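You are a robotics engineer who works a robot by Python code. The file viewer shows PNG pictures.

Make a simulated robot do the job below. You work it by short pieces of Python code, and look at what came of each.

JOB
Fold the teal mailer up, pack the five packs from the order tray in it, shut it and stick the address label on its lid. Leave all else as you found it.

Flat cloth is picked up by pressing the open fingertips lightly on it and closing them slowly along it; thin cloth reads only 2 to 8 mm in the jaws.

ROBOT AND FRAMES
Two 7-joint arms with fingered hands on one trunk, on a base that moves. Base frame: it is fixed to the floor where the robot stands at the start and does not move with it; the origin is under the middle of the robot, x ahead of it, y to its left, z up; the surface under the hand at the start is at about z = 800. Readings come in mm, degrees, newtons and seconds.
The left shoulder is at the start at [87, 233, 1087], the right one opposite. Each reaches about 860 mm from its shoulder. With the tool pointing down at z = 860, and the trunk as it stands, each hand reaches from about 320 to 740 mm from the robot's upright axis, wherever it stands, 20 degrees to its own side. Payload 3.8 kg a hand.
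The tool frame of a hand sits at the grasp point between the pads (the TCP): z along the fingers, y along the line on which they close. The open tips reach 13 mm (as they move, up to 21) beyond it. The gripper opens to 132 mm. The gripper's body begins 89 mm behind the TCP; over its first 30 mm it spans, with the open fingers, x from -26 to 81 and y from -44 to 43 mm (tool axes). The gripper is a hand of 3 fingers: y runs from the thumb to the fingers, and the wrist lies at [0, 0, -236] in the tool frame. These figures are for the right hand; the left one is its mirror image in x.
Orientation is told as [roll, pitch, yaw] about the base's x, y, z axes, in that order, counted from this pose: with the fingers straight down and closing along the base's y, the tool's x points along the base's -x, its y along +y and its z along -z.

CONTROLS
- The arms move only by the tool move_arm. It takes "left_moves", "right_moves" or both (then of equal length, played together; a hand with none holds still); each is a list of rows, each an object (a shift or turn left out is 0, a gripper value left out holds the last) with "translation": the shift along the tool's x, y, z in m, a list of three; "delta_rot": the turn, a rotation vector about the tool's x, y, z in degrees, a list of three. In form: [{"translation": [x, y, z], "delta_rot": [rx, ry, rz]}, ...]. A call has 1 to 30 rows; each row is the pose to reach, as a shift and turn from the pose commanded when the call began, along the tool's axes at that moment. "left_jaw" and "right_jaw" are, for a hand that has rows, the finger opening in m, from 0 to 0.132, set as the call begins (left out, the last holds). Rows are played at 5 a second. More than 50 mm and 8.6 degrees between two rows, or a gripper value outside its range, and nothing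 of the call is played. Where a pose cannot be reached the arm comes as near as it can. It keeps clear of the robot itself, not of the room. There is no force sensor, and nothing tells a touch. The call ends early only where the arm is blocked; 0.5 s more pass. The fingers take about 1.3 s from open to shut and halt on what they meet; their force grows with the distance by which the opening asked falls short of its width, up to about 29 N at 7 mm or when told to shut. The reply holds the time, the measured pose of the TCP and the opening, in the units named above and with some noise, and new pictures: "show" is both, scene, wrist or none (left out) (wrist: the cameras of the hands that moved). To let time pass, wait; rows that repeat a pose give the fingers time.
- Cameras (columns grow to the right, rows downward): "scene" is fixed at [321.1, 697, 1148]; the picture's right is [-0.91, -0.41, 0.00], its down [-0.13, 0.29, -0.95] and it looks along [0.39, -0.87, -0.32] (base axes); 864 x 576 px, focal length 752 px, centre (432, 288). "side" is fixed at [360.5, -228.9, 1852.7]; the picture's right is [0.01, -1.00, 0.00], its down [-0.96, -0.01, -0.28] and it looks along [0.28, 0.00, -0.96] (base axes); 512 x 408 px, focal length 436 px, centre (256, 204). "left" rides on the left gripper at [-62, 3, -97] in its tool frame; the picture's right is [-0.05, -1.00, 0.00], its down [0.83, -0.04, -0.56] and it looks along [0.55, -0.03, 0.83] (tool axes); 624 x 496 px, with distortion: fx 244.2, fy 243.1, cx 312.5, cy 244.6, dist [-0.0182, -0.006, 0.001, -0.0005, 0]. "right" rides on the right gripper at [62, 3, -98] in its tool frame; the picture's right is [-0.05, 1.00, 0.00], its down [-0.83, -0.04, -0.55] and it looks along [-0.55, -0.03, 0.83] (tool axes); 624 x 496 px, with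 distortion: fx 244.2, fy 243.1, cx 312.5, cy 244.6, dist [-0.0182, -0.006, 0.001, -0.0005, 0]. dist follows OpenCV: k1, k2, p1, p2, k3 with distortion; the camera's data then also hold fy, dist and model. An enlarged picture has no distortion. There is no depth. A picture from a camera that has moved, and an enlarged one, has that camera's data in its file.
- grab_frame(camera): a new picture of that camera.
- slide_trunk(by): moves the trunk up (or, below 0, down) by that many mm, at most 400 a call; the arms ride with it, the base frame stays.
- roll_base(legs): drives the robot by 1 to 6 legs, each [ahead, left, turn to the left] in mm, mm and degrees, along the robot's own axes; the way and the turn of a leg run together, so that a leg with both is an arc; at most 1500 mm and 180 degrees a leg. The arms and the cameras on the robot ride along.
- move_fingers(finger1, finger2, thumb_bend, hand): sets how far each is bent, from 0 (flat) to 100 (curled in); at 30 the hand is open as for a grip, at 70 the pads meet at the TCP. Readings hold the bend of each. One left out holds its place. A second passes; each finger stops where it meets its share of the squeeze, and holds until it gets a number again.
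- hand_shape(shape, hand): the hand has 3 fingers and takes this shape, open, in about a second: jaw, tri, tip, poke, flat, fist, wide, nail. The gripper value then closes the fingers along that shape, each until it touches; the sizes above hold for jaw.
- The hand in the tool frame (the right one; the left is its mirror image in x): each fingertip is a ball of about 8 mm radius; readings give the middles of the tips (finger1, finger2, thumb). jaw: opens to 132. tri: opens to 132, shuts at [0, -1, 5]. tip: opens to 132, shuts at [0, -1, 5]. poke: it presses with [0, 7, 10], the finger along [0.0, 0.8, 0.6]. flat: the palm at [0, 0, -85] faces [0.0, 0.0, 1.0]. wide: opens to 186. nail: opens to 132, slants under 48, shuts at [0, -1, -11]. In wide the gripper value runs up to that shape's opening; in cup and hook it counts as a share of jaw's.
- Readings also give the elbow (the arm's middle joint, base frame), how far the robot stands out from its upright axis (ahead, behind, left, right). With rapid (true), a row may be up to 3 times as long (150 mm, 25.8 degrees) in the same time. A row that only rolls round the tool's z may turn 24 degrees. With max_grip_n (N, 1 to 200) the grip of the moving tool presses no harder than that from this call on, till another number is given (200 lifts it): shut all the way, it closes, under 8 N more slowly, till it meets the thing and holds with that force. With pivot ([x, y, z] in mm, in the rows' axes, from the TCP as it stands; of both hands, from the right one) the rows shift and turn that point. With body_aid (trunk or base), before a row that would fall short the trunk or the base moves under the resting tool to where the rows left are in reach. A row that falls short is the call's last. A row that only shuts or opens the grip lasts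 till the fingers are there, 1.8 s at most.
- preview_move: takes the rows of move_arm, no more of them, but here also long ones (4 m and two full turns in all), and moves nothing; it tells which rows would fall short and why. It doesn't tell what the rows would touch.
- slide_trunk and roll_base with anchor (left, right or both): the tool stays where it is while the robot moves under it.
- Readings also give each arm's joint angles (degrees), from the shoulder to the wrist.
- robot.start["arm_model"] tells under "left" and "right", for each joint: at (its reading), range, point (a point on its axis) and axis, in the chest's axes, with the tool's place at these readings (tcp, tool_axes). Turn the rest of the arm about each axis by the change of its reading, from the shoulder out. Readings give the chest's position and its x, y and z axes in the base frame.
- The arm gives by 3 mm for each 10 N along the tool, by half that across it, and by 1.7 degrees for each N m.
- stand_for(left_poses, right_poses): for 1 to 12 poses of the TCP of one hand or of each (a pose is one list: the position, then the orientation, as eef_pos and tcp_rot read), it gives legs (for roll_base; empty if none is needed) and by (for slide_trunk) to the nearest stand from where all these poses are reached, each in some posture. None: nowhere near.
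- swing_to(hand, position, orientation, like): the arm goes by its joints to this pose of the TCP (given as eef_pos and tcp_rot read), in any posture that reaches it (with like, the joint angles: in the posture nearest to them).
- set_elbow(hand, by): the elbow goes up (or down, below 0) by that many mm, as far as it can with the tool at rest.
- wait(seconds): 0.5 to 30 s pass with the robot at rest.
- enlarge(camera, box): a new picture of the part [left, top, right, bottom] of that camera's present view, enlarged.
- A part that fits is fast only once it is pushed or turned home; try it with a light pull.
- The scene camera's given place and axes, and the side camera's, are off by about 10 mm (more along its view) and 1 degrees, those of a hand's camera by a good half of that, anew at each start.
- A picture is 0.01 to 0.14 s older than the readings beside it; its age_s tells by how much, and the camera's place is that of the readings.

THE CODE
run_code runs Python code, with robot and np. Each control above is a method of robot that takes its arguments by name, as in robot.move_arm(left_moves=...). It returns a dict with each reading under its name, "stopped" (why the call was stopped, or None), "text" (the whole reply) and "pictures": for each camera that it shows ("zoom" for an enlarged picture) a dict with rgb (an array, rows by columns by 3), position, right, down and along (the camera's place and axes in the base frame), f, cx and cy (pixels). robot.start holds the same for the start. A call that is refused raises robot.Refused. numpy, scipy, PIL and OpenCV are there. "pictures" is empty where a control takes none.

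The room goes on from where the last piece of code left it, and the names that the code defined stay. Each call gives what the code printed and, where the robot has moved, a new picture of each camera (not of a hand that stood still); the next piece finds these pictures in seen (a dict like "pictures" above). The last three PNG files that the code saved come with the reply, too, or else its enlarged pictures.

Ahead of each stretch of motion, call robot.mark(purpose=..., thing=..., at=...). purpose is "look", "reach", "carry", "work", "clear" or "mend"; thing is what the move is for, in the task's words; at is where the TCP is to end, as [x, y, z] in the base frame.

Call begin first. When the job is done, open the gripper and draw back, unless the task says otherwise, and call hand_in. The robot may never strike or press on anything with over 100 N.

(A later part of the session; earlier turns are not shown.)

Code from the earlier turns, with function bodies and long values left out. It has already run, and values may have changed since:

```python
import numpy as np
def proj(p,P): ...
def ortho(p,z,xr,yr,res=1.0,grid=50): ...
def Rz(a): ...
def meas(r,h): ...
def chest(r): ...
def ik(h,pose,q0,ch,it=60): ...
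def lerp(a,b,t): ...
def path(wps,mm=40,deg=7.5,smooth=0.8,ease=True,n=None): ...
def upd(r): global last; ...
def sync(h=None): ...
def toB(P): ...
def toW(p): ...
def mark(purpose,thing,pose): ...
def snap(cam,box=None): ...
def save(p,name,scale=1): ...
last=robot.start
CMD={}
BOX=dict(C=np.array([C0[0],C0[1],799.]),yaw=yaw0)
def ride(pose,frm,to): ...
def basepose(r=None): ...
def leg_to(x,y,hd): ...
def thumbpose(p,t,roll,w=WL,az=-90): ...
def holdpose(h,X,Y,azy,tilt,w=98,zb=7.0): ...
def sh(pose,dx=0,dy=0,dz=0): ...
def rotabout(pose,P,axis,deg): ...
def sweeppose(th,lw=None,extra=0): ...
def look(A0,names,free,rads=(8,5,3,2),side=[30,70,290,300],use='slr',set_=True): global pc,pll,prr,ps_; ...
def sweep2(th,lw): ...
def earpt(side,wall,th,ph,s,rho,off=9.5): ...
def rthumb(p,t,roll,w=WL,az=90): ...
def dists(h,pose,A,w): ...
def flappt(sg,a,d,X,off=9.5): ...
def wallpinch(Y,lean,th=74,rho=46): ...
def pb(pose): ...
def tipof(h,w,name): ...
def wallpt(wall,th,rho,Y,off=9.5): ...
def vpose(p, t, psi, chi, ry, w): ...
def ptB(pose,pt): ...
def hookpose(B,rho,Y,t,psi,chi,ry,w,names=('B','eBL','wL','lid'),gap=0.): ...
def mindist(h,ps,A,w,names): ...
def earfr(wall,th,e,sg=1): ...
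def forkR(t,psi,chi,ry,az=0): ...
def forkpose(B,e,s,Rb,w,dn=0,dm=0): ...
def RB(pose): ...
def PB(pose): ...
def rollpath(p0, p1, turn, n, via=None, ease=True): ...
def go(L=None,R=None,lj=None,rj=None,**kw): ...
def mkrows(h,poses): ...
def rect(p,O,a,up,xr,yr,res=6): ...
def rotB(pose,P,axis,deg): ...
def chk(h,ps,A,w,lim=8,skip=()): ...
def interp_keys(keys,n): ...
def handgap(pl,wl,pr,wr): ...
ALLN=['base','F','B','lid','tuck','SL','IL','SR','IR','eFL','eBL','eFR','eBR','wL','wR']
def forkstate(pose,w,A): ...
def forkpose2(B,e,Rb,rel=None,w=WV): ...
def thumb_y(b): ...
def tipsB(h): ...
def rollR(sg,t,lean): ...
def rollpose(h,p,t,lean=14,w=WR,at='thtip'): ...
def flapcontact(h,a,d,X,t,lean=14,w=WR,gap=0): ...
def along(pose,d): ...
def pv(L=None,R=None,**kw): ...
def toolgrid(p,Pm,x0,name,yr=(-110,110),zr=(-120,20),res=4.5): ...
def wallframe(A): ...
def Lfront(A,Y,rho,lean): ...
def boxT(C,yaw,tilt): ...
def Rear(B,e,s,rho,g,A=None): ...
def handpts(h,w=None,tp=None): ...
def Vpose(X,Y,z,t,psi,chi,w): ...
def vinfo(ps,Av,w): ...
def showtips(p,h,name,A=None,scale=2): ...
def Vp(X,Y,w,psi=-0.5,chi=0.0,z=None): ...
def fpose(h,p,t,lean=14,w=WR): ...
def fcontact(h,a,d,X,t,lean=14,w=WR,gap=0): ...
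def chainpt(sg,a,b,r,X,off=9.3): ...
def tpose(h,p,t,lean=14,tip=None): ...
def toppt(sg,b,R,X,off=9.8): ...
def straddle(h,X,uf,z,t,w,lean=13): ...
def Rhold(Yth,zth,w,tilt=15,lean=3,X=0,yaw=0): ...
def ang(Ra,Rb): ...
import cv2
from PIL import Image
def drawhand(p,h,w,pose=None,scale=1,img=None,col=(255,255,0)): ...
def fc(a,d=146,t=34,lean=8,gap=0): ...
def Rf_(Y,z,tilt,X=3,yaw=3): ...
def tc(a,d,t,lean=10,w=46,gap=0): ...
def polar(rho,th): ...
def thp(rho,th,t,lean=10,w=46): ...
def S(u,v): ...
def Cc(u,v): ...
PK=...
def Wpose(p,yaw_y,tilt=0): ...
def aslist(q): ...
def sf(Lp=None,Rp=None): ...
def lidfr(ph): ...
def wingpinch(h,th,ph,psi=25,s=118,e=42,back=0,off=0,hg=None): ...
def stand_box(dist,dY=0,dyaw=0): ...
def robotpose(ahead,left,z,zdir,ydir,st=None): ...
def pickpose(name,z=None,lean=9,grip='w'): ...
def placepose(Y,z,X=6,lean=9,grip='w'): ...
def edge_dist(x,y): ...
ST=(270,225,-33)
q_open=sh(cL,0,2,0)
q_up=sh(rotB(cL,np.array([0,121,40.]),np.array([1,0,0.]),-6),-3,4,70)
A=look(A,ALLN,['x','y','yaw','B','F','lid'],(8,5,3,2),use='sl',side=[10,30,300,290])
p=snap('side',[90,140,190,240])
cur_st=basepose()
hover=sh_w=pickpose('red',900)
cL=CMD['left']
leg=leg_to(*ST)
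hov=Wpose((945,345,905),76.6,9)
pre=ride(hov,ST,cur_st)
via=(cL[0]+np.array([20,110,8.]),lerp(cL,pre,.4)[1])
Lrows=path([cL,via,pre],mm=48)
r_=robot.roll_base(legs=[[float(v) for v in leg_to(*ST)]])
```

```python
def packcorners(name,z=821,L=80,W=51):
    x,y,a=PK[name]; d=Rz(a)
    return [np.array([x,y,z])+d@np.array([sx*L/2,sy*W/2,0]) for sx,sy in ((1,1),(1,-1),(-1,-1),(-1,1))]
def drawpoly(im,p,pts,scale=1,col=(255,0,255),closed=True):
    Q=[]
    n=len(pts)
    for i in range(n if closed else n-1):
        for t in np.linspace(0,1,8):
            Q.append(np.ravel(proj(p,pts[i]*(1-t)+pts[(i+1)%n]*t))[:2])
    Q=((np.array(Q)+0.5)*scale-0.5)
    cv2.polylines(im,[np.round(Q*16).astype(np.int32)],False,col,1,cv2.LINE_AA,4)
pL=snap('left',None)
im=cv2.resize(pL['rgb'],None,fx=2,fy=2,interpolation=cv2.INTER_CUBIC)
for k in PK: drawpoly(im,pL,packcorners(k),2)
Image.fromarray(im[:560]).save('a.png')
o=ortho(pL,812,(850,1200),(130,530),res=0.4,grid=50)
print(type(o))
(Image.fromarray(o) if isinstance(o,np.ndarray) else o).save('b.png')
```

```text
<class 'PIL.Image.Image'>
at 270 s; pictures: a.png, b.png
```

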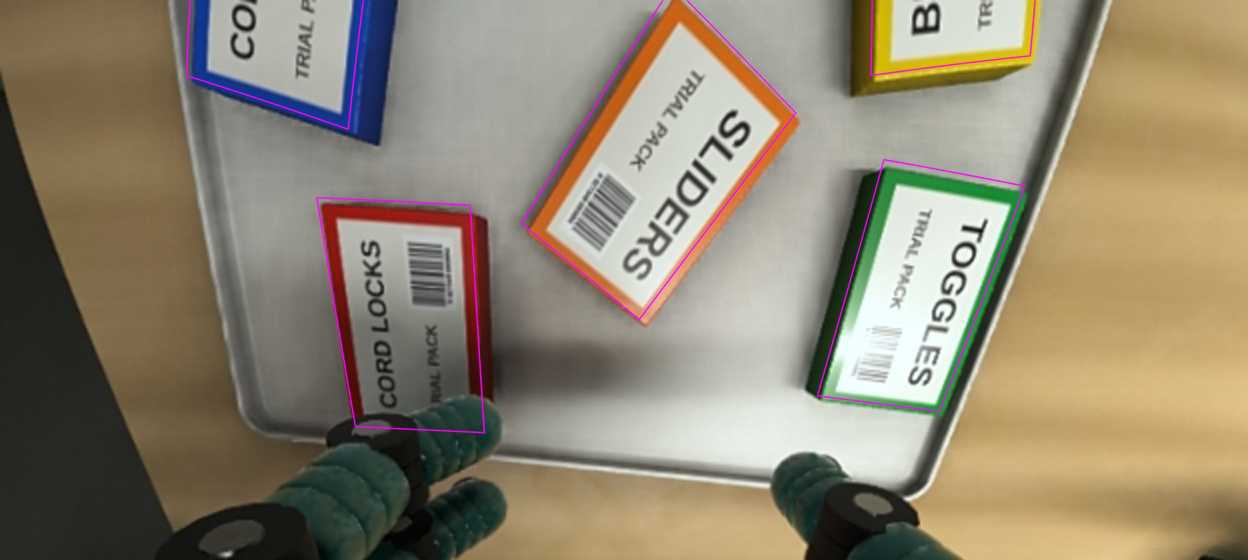

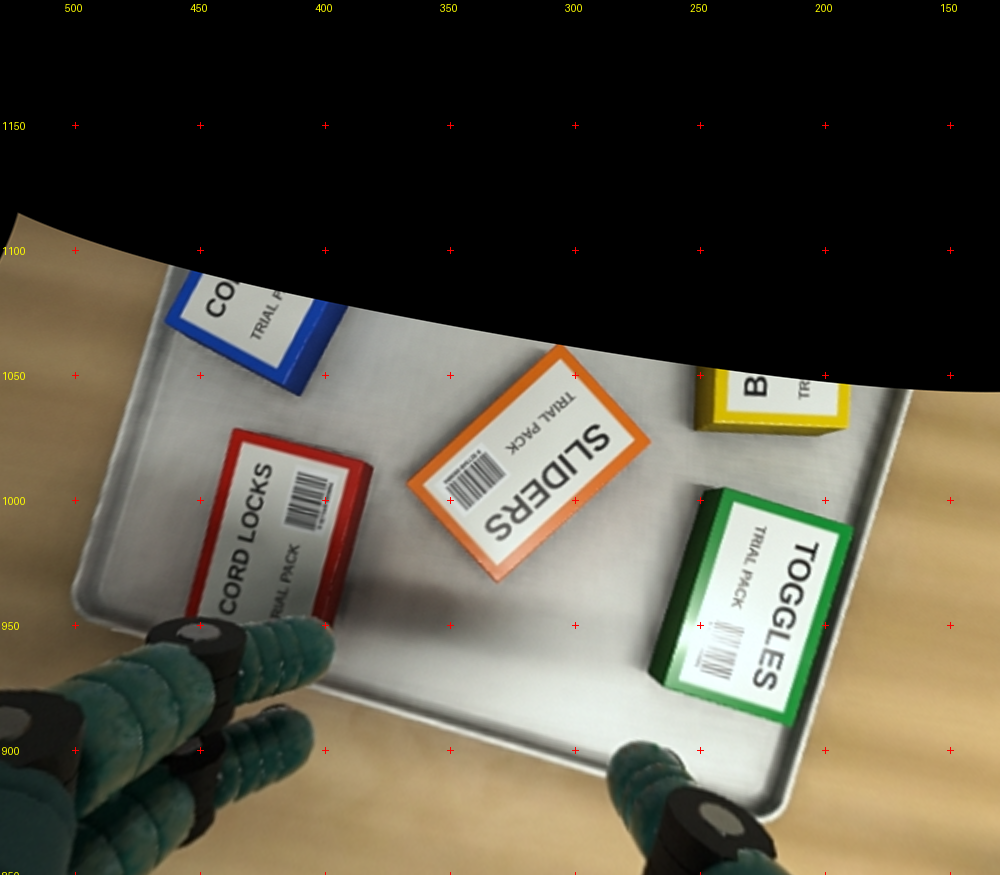

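```python
PK={k:(x-2,y-1.5,a) for k,(x,y,a) in PK.items()}
def lowest(h,pose,w):
    P_,N_=handpts(h,w); W=pose[0]+P_[:,:3]@pose[1].T
    i=np.argmin(W[:,2]-P_[:,3]); return round(float(W[i,2]-P_[i,3]),1),N_[i]
def Wlean(p,yaw_y,lean,toward):
    y=np.array([np.cos(np.radians(yaw_y)),np.sin(np.radians(yaw_y)),0]); z=np.array([0,0,-1.]); x=np.cross(y,z)
    f=x*np.sign(x@np.array([np.cos(np.radians(toward)),np.sin(np.radians(toward)),0]))
    z=z*np.cos(np.radians(lean))+f*np.sin(np.radians(lean))
    R=np.c_[np.cross(y,z),y,z]
    return (np.array(p,float)-R@np.array([0,0,4.5]),R)
GR={'red':('w',6),'orange':('w',6),'yellow':('w',6),'blue':('l',9),'green':('l',0)}
def pick(name,zc=815.5):
    x,y,a=PK[name]; g,lean=GR[name]
    return Wlean((x,y,zc),a+(90 if g=='w' else 0),lean,a if g=='w' else a+90)
def place(name,X,Y,level,dz=0.):
    g,lean=GR[name]; zc=799+3+17.5*level+12+dz
    p=toW(np.array([X,Y,0.])); p[2]=zc; a=BOX['yaw']
    return Wlean(p,a+(90 if g=='w' else 0),lean,a if g=='w' else a+90)
PLAN=[('red',4,-41,0),('orange',4,41,0),('yellow',4,-41,1),('blue',2,41,1),('green',2,41,2)]
ch=chest(last); qL=np.array(last['left_joint angles'])
for nm,X,Y,lv in PLAN:
    wo=66 if GR[nm][0]=='w' else 94; wc=51 if GR[nm][0]=='w' else 80
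    q=pick(nm); r=ik('left',q,qL,ch); pl=place(nm,X,Y,lv); r2=ik('left',pl,r[0],ch)
    print(nm,lowest('left',q,wo),lowest('left',q,wc),np.round(r[0]).astype(int),round(r[1],1),'|',np.round(r2[0]).astype(int),round(r2[1],1),chk('left',[pl,sh(pl,0,0,40),sh(pl,0,0,80)],A,wo-4,14))
    print('   ',pv(L=[sh(q,0,0,50),q]))
```

```text
red (803.6, 'f2nail') (803.6, 'f2nail') [ 74 101 -59  87 -81  71 -63] 0.0 | [ 108   34  -71   97 -101   92    3] 0.1 {'base': (0.1, 0), 'lid': (12.8, 0), 'IR': (8.9, 0), 'table': (3.1, 0)}
    every row is in reach
orange (803.6, 'f2nail') (803.6, 'f2nail') [ 84  85 -58  74 -86  80 -95] 0.2 | [105  48 -71 110 -99  90   2] 0.1 {'base': (0.1, 0), 'lid': (12.8, 0), 'eFL': (12.8, 0), 'eBL': (13.1, 0), 'IL': (8.9, 0), 'table': (3.1, 0)}
    every row is in reach
yellow (803.6, 'f2nail') (803.6, 'f2nail') [ 98  62 -62  47 -98  86 -52] 0.1 | [111  35 -72  98 -98  92   3] 0.1 {'IR': (11.1, 0)}
    every row is in reach
blue (803.1, 'f1nail') (803.0, 'f1nail') [  96   78  -75   45  -90   82 -169] 55.5 | [115  44 -80 101 -87  93 -91] 0.3 {'B': (9.0, 0), 'lid': (12.1, 0)}
    left hand would fall short: row 1, 2 (row 1: joint 7 at its end (1 is at the shoulder); short by 19.0 mm and 11.0 degrees; another posture of the arm reaches the last pose; with body_aid the robot looks for a place from which the rows are in reach)
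left fingertips at the last pose, as now bent (base frame): [[1120.0, 389.0, 814.0], [1132.0, 409.0, 818.0], [1054.0, 438.0, 817.0]]
green (804.9, 'f1nail') (804.8, 'f1nail') [  91   77  -62   81  -89   88 -138] 0.1 | [109  49 -70 106 -89  92 -92] 0.1 {'B': (10.4, 0), 'lid': (11.5, 0)}
    every row is in reach
at 270 s; pictures: scene, side
```

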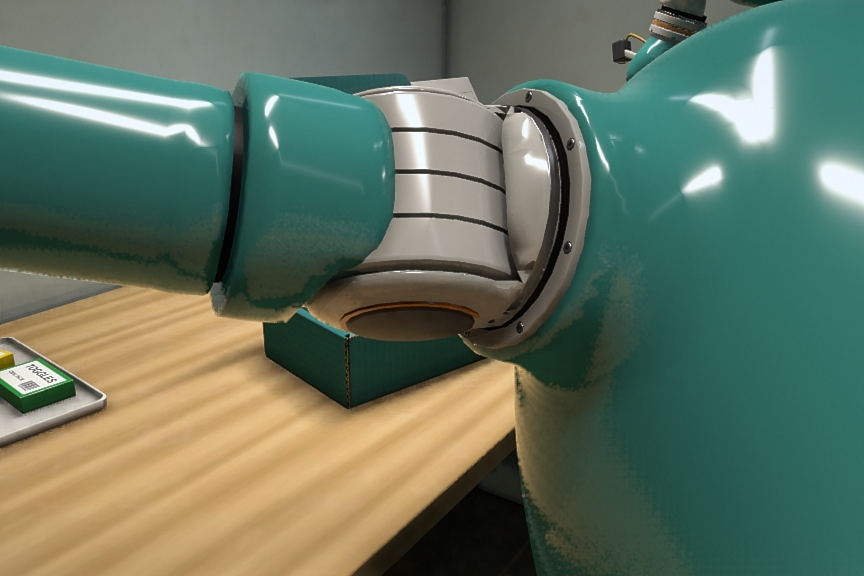

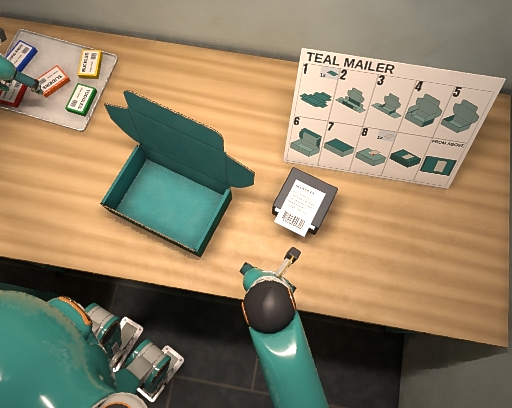

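```python
def pick(name,zc=815.3):
    x,y,a=PK[name]; g,lean=GR[name]
    return Wlean((x,y,zc),a+(90 if g=='w' else 180),lean,a if g=='w' else a+90)
def place(name,X,Y,level,dz=0.):
    g,lean=GR[name]; zc=799+3+17.5*level+11.8+dz
    p=toW(np.array([X,Y,0.])); p[2]=zc; a=BOX['yaw']
    return Wlean(p,a+(90 if g=='w' else 180),lean,a if g=='w' else a+90)
def up_(q,dz): return (q[0]+np.array([0,0,dz]),q[1])
def atB(q,X,Y,z): 
    return (toW(np.array([X,Y,z],float)),q[1])
q=pick('red')
Lrows=path([CMD['left'],up_(q,48),up_(q,14)],mm=36)+[up_(q,5),q]
print(len(Lrows))
mark('reach','red pack (CORD LOCKS)',q)
go(L=Lrows,lj=66)
print(np.round(meas(last,'left')[0]-q[0],1))
p=snap('left',None); save(p,'a.png',1.5)
```

```text
7
[-0.3  0.4  2.2]
at 272 s; pictures: scene, left, side, a.png
```

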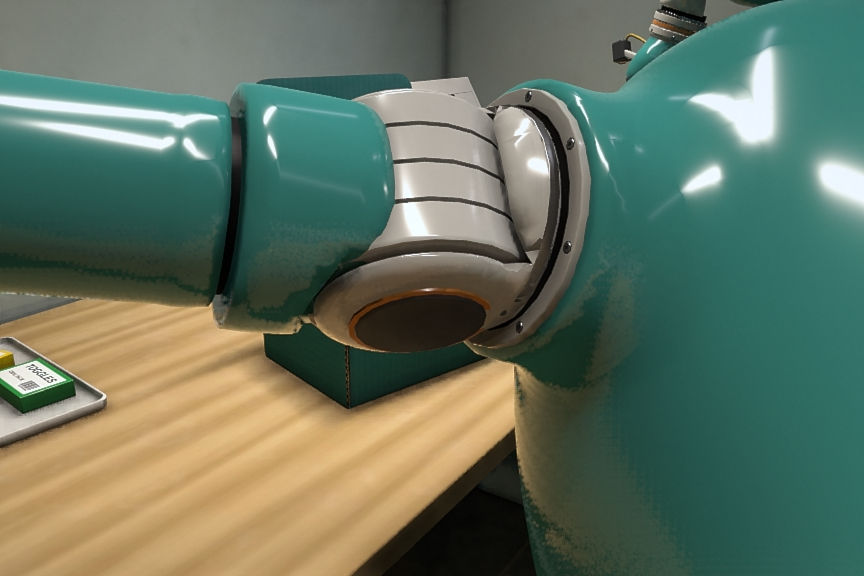

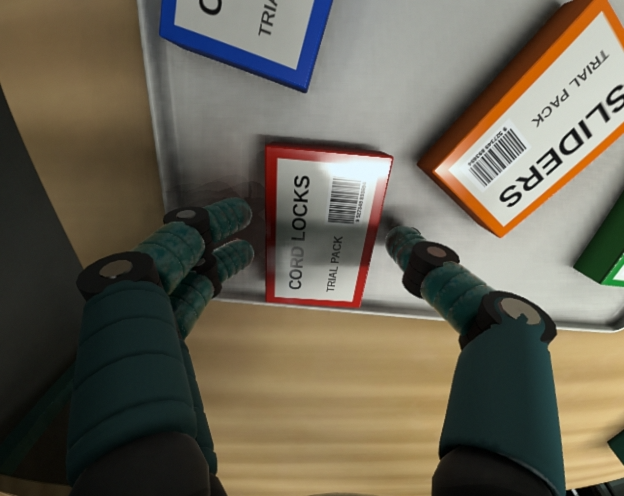

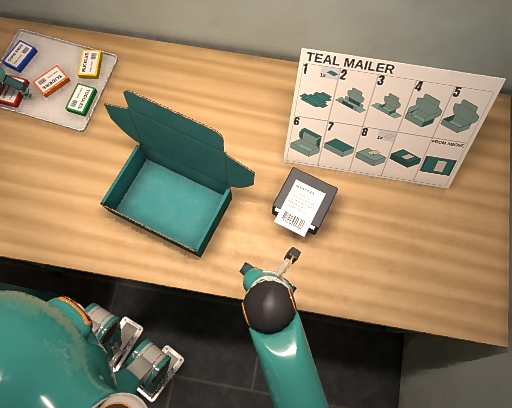

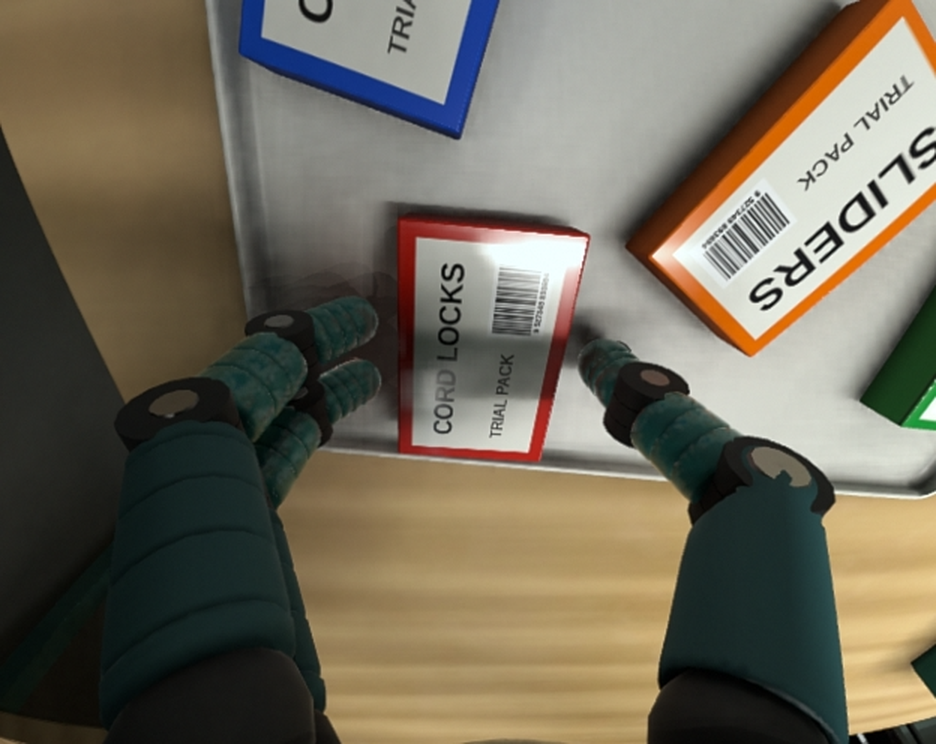

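```python
qq=up_(q,1.2)
go(L=[qq],lj=0,max_grip_n=10)
print(last['left_grip_width'],last['left_fingertips'],np.round(meas(last,'left')[0]-q[0],1))
```

```text
51.4 [[-11.8, 32.9, 5.6], [12.7, 34.6, 5.1], [0.3, -34.0, 3.9]] [-0.4  1.1  1.8]
at 273 s; pictures: scene, left, side
```

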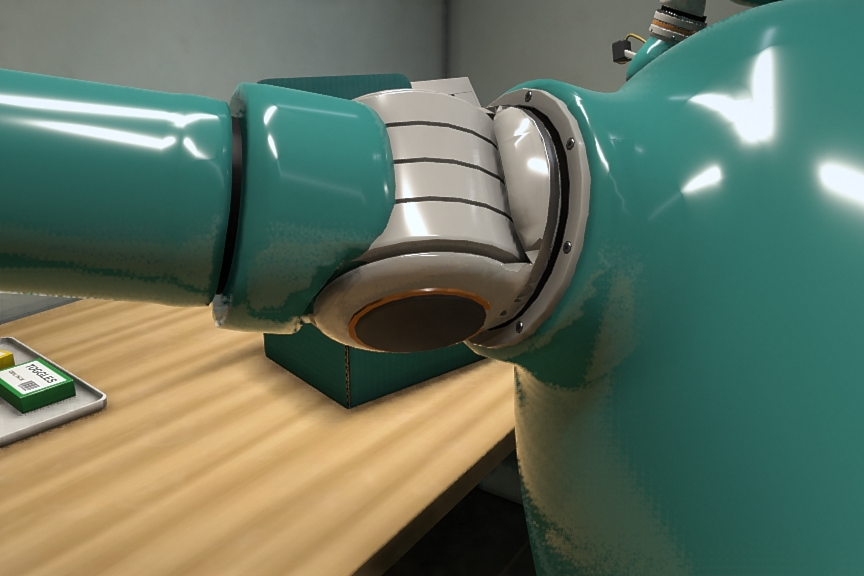

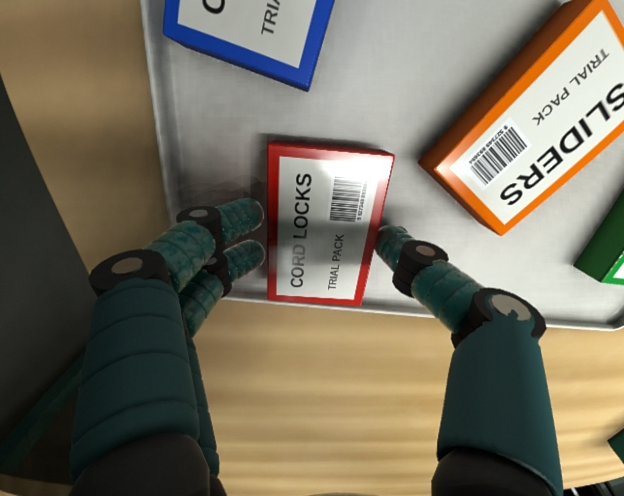

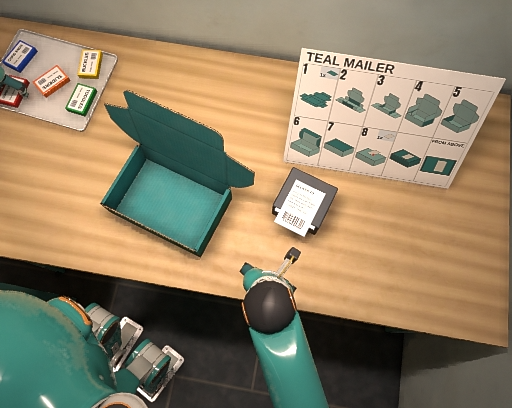

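```python
p=snap('left',[200,130,450,320]); save(p,'a.png',1.5)
```

```text
at 273 s; pictures: a.png
```

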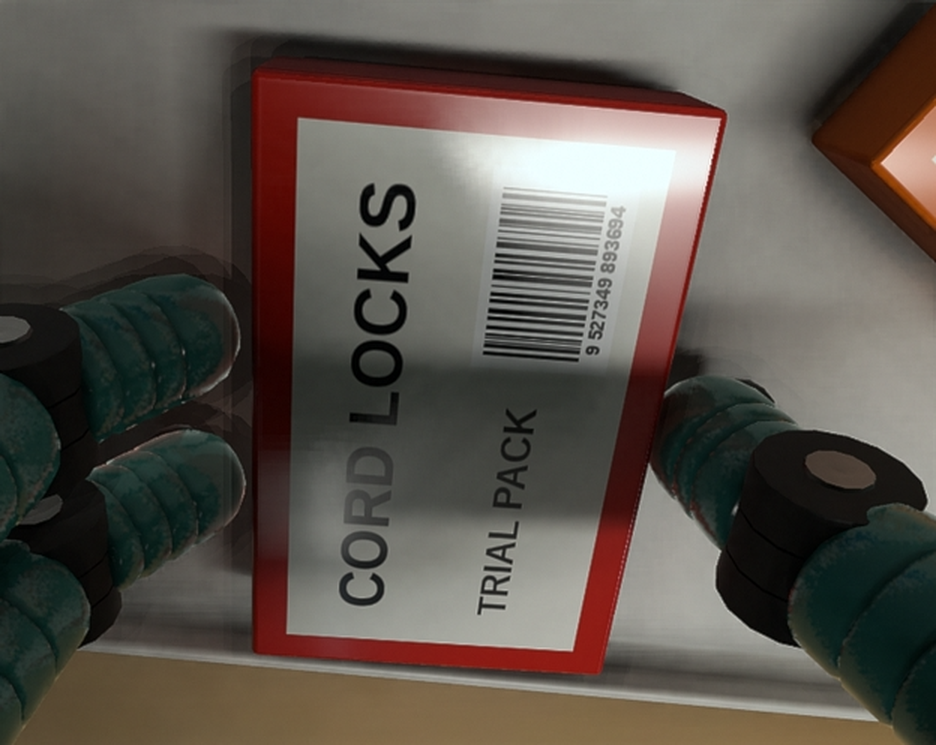

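```python
mark('carry','red pack (CORD LOCKS)',place('red',4,-41,0))
go(L=[up_(q,2.5),up_(q,3.2)])
print(last['left_grip_width'],last['left_fingertips'],np.round(meas(last,'left')[0]-q[0],1))
p=snap('left',[200,130,450,320]); save(p,'a.png',1.5)
```

```text
48.0 [[-11.3, 31.4, 5.1], [12.1, 32.4, 4.5], [-0.1, -32.3, 3.6]] [0.2 2.  4. ]
at 274 s; pictures: scene, left, side, a.png
```

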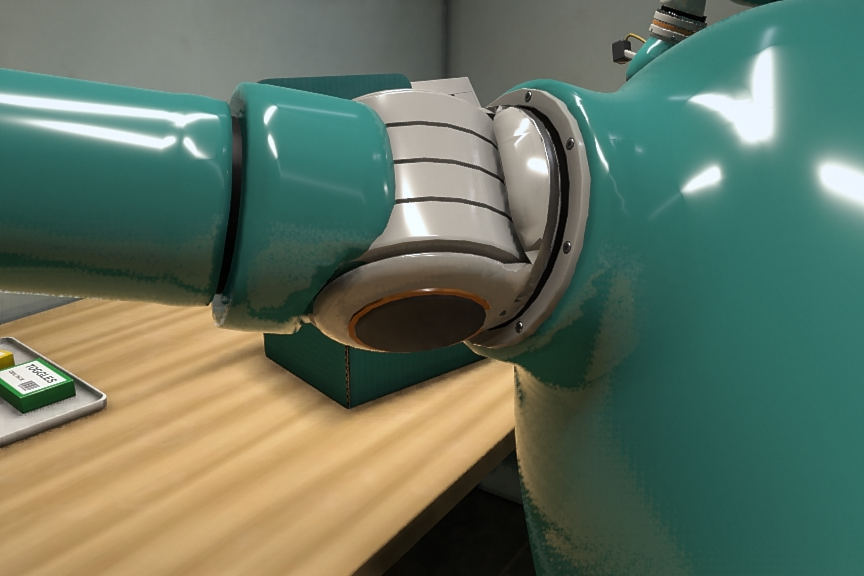

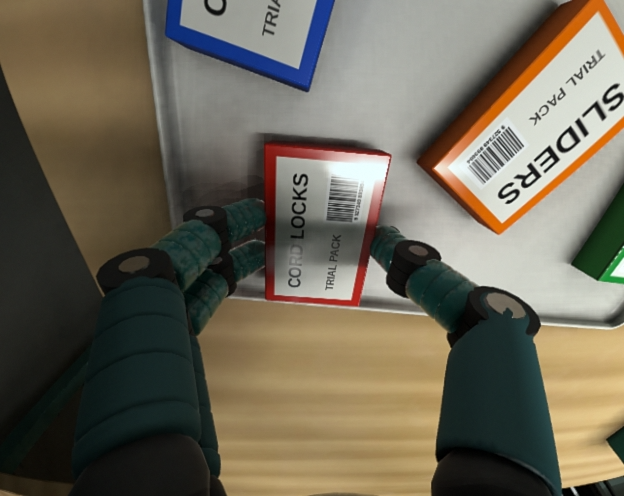

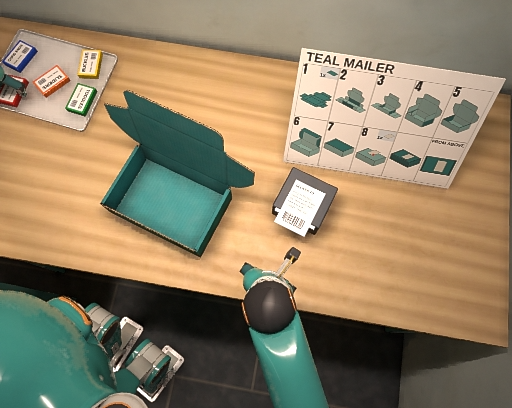

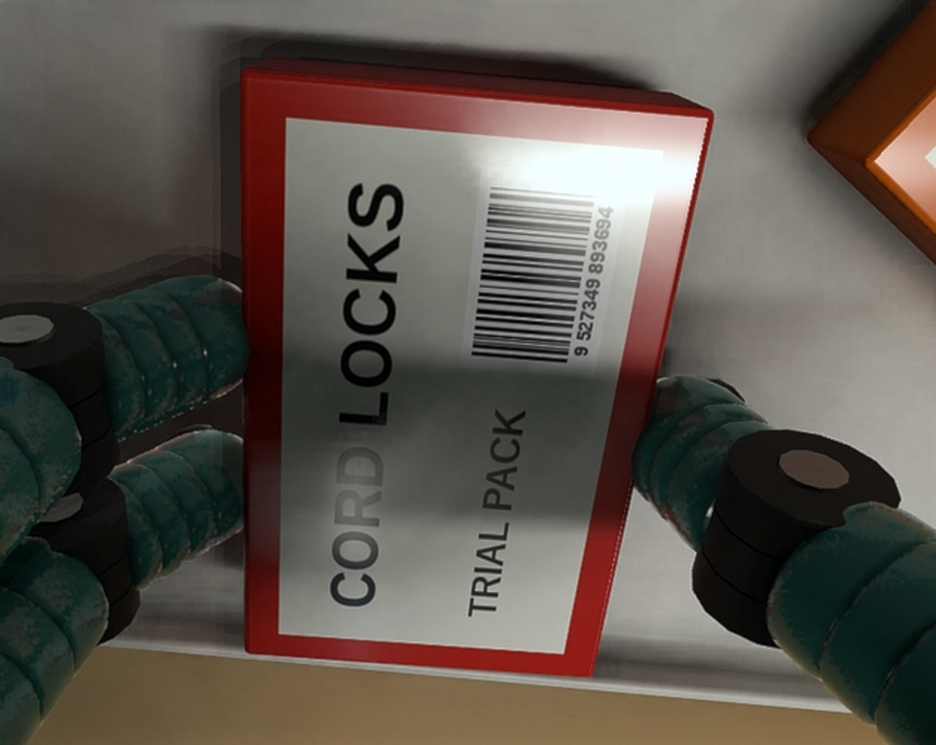

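```python
def carry_rows(q,pl,mm=44):
    PB_=toB(pl[0]); Q=toB(q[0])
    w1=up_(q,45)
    w2=atB(lerp(q,pl,.7),min(20,Q[0]),250,118)
    w3=atB(pl,PB_[0]-3,130,122)
    w4=atB(pl,PB_[0]-2,PB_[1]+12,112 if PB_[1]>0 else 95)
    w5=up_(pl,25)
    return [up_(CMD['left'],8)]+path([up_(CMD['left'],8),w1,w2,w3,w4,w5],mm=mm,deg=7.5)+[up_(pl,9),up_(pl,2.5),pl]
def packclear(rows,q0,name,others=()):
    x,y,a=PK[name]; d=Rz(a)
    pts=np.array([np.array([x,y,z])+d@np.array([sx*40,sy*25.5,0]) for z in (803.5,821) for sx in (-1,0,1) for sy in (-1,0,1)])
    loc=(pts-q0[0])@q0[1]
    out=[]
    for r in rows:
        B_=np.array([toB(p) for p in r[0]+loc@r[1].T])
        m=(np.abs(B_[:,0])<90)&(B_[:,1]>108)&(B_[:,1]<136)
        over=(B_[:,1].min()<136)and(B_[:,1].max()>108)and(B_[:,0].min()<90)
        if over: out.append(round(B_[:,2].min()-80,1))
    return out
pl=place('red',4,-41,0,dz=2)
Lrows=carry_rows(q,pl)
print(len(Lrows),chk('left',Lrows[:-1],A,50,18),packclear(Lrows,up_(q,2),'red'),pv(L=Lrows))
```

```text
20 {'table': (7.4, 18), 'tray': (1.6, 0), 'lid': (13.2, 18), 'IR': (10.2, 18), 'base': (4.4, 18), 'SR': (16.9, 18), 'eFR': (17.9, 18), 'eBR': (16.3, 18)} [np.float64(22.0), np.float64(19.6)] every row is in reach
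at 274 s; pictures: scene, side
```

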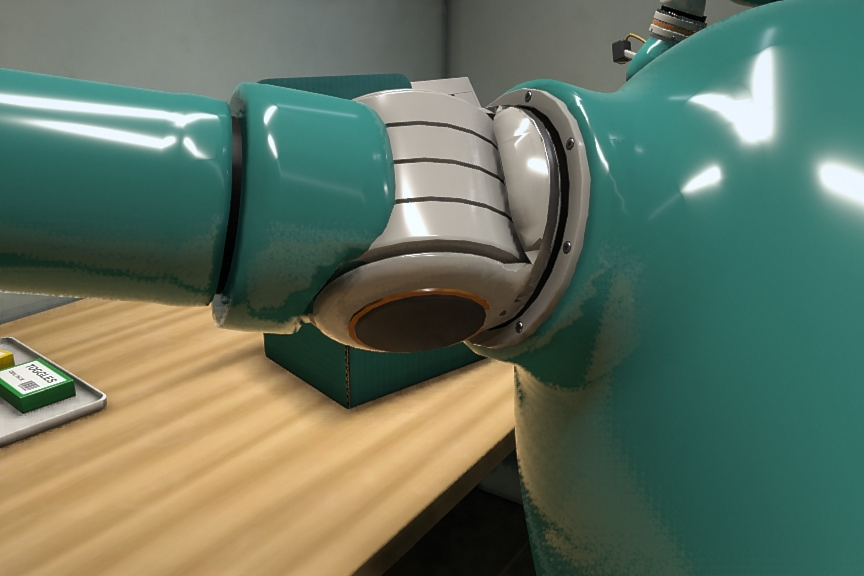

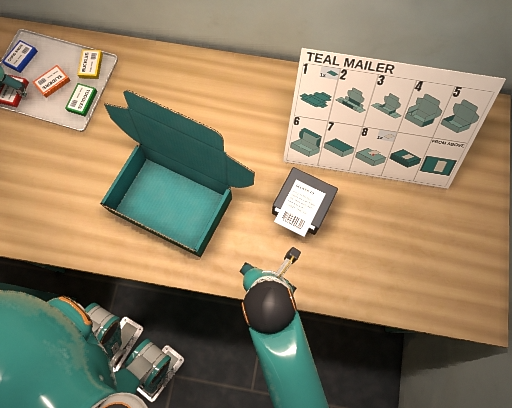

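```python
mark('carry','red pack (CORD LOCKS)',pl)
go(L=Lrows)
print(last['left_grip_width'],np.round(meas(last,'left')[0]-pl[0],1))
```

```text
46.8 [-1.3  0.   0.6]
at 278 s; pictures: scene, left, side
```

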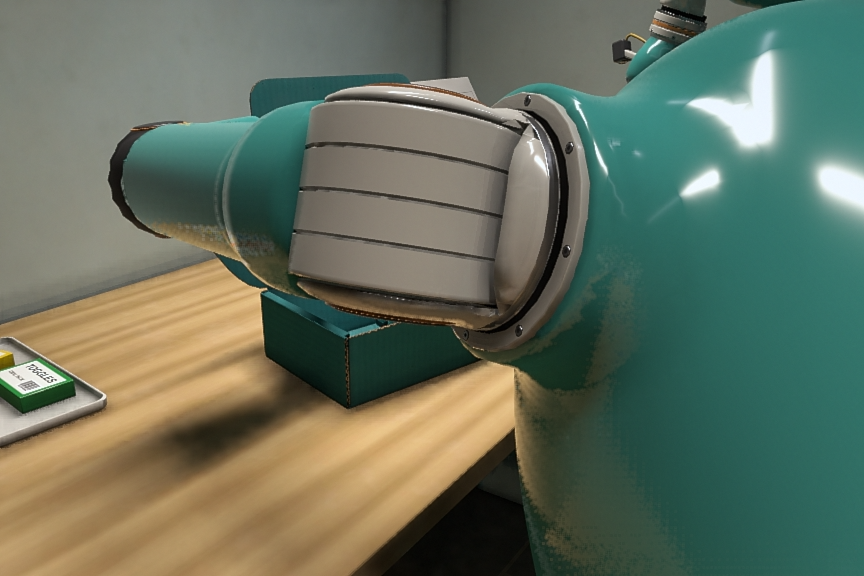

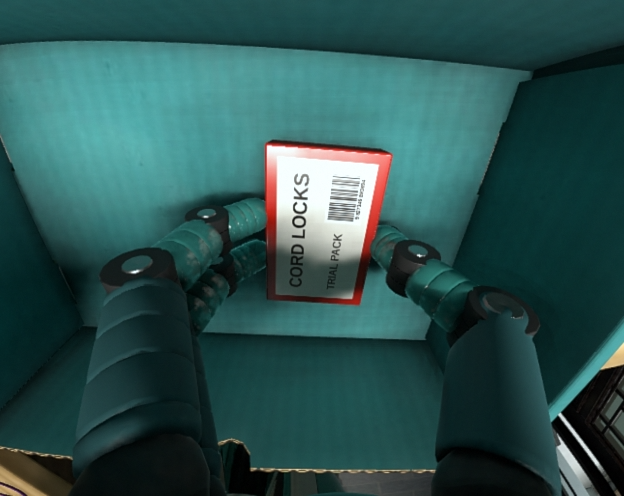

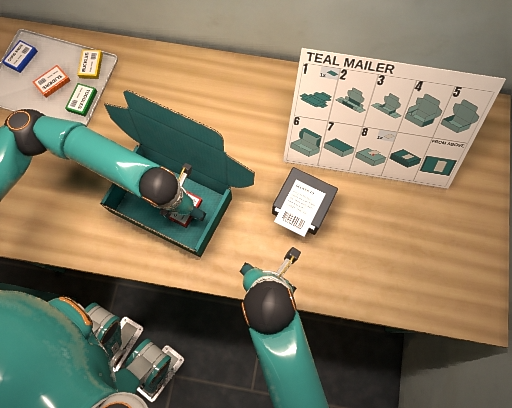

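```python
def reach_rows(pl,q,mm=46):
    PB_=toB(pl[0]); Q=toB(q[0])
    w0=up_(pl,30)
    w1=atB(pl,PB_[0]-2,PB_[1]+8,100 if PB_[1]>0 else 85)
    w2=atB(lerp(pl,q,.1),PB_[0]-5,130,115)
    w3=atB(lerp(pl,q,.4),min(20,Q[0]),250,110)
    return [pl,up_(pl,8)]+path([up_(pl,8),w0,w1,w2,w3,up_(q,45),up_(q,14)],mm=mm,deg=7.5)+[up_(q,4),q]
q=pick('orange',817.0)
Lrows=reach_rows(pl,q)
c_=chk('left',Lrows[1:-2],A,66,14); print(len(Lrows),c_,pv(L=Lrows))
assert all(v[0]>5 for k,v in c_.items() if k not in('tray','table','base'))
mark('clear','red pack (CORD LOCKS)',Lrows[4]); mark('reach','orange pack (SLIDERS)',q)
go(L=Lrows,lj=66)
print(np.round(meas(last,'left')[0]-q[0],1))
```

```text
19 {'base': (9.9, 0), 'lid': (13.7, 0), 'IR': (8.6, 0), 'table': (12.9, 0), 'IL': (11.6, 4), 'tray': (6.1, 15)} every row is in reach
[-1.7 -0.  -0.1]
at 283 s; pictures: scene, left, side
```

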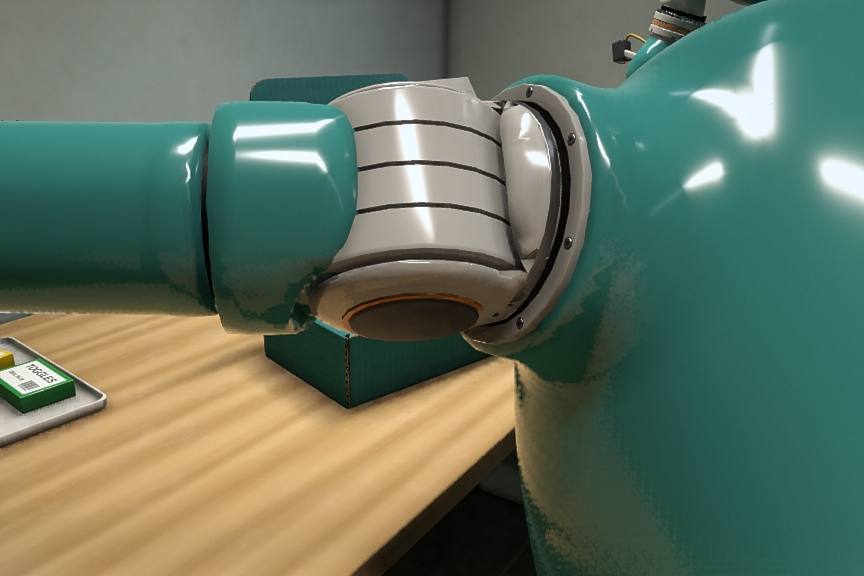

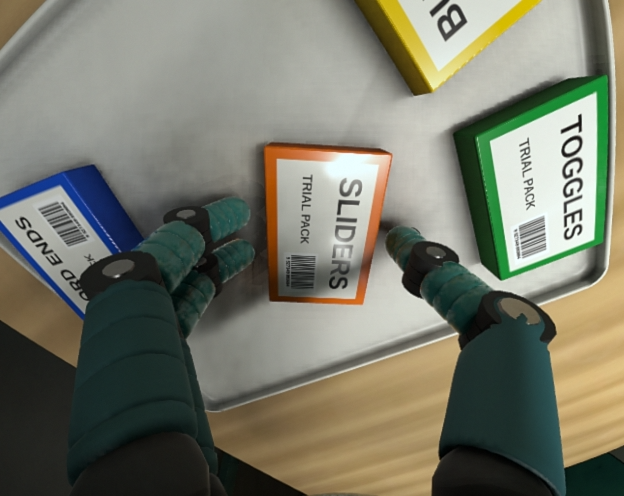

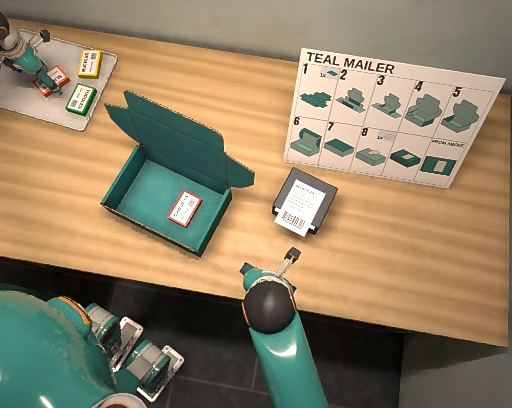

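```python
def grab_and_carry(name,q,pl,wlo,whi,label,wchk):
    go(L=[CMD['left']],lj=0,max_grip_n=10)
    w=last['left_grip_width']; print('width',w,last['left_fingertips'])
    assert wlo<w<whi
    rows_=carry_rows(q,pl)
    c_=chk('left',rows_[:-1],A,wchk,14); pc=packclear(rows_,q,name); print(len(rows_),c_,pc)
    assert all(v[0]>5 for k,v in c_.items() if k not in('tray','table','base')) and min(pc)>10
    mark('carry',label,pl)
    go(L=rows_)
    print('width',last['left_grip_width'],np.round(meas(last,'left')[0]-pl[0],1))
pl=place('orange',4,41,0,dz=1.8)
grab_and_carry('orange',q,pl,44,50.5,'orange pack (SLIDERS)',50)
```

```text
width 47.1 [[-11.7, 32.4, 5.4], [11.4, 31.8, 5.1], [-0.1, -32.4, 3.7]]
18 {'tray': (0.1, 0), 'base': (4.2, 16), 'lid': (13.1, 16), 'IL': (11.0, 16), 'table': (7.2, 16)} [np.float64(21.9), np.float64(16.7)]
width 47.2 [1.1 1.  0.1]
at 289 s; pictures: scene, left, side
```

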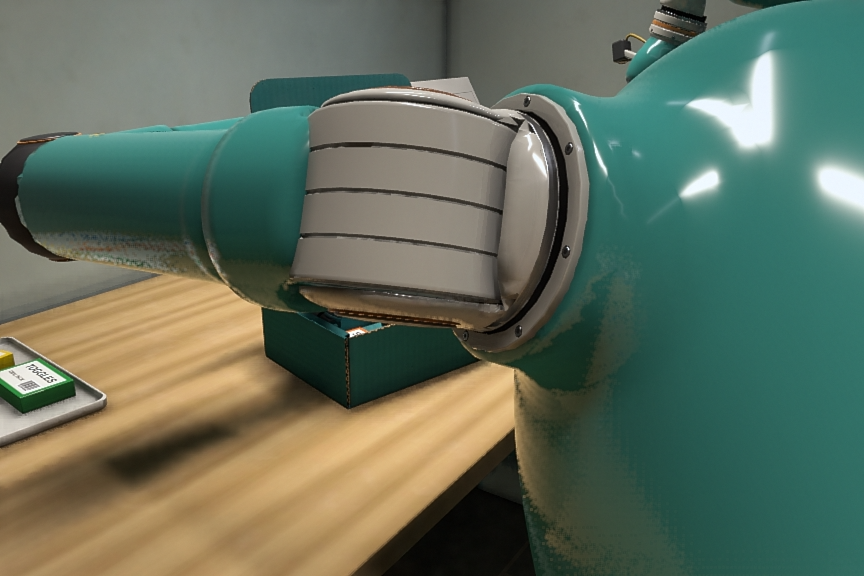

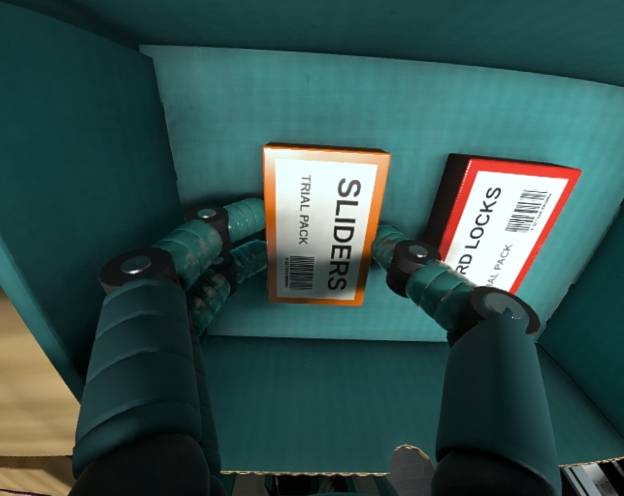

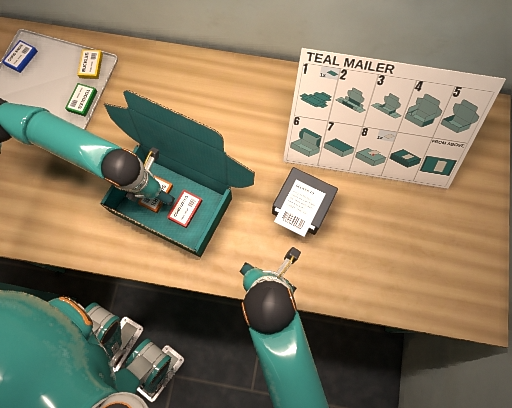

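```python
def fetch(name,pl,label,prev,wo,zc=817.0):
    q=pick(name,zc)
    rows_=reach_rows(pl,q)
    c_=chk('left',rows_[1:-2],A,wo,14); msg=pv(L=rows_); print(len(rows_),c_,msg)
    assert all(v[0]>5 for k,v in c_.items() if k not in('tray','table','base')) and msg.startswith('every')
    mark('reach',label,q)
    go(L=rows_,lj=wo)
    print(np.round(meas(last,'left')[0]-q[0],1))
    return q
q=fetch('yellow',pl,'yellow pack (BUCKLES)','orange',64)
```

```text
18 {'base': (9.7, 0), 'lid': (13.6, 0), 'IL': (8.6, 0), 'table': (12.7, 0), 'SL': (11.7, 3), 'tray': (6.1, 14)} every row is in reach
[-2.1  0.3  0.2]
at 293 s; pictures: scene, left, side
```

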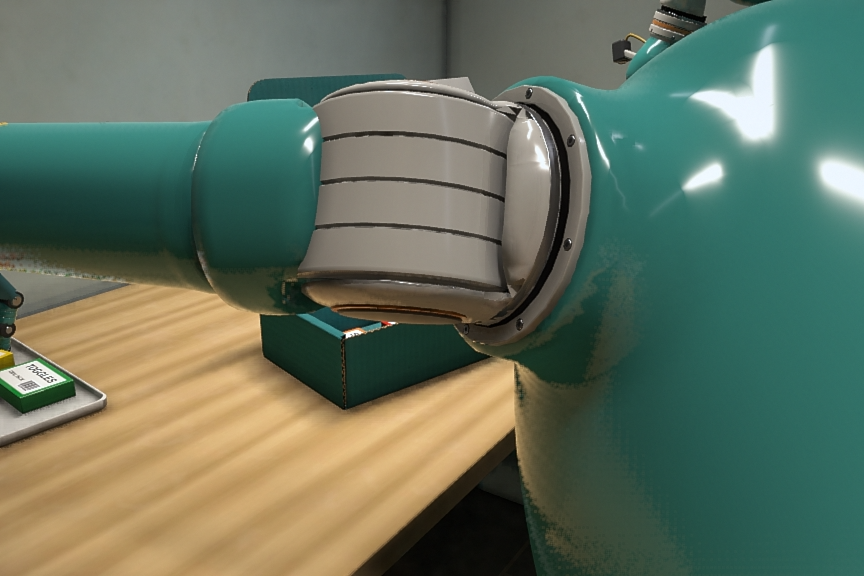

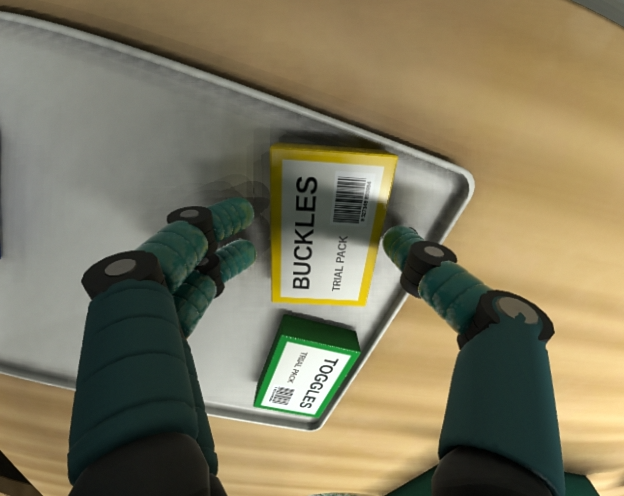

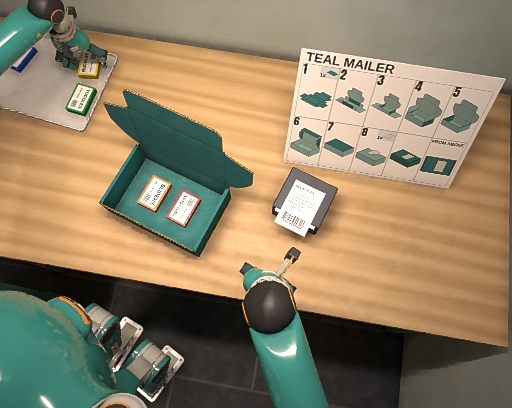

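```python
A=look(A,ALLN,['x','y','yaw','B','F','lid'],(8,5,3,2),use='sr',side=[10,30,300,290])
pS=snap('side',[120,160,220,240]); save(pS,'c.png',2)
```

```text
fit [671.1 -19.1 799. ] -26.14 {'F': 89.7, 'B': 84.6, 'lid': 0.1, 'eBL': 90.0, 'eFL': 90.0, 'eBR': 90.7, 'eFR': 89.0, 'SR': 90.0, 'IR': 180.0, 'SL': 90.0, 'IL': 180.0} inl 410 of 516
at 293 s; pictures: a.png, b.png, c.png
```

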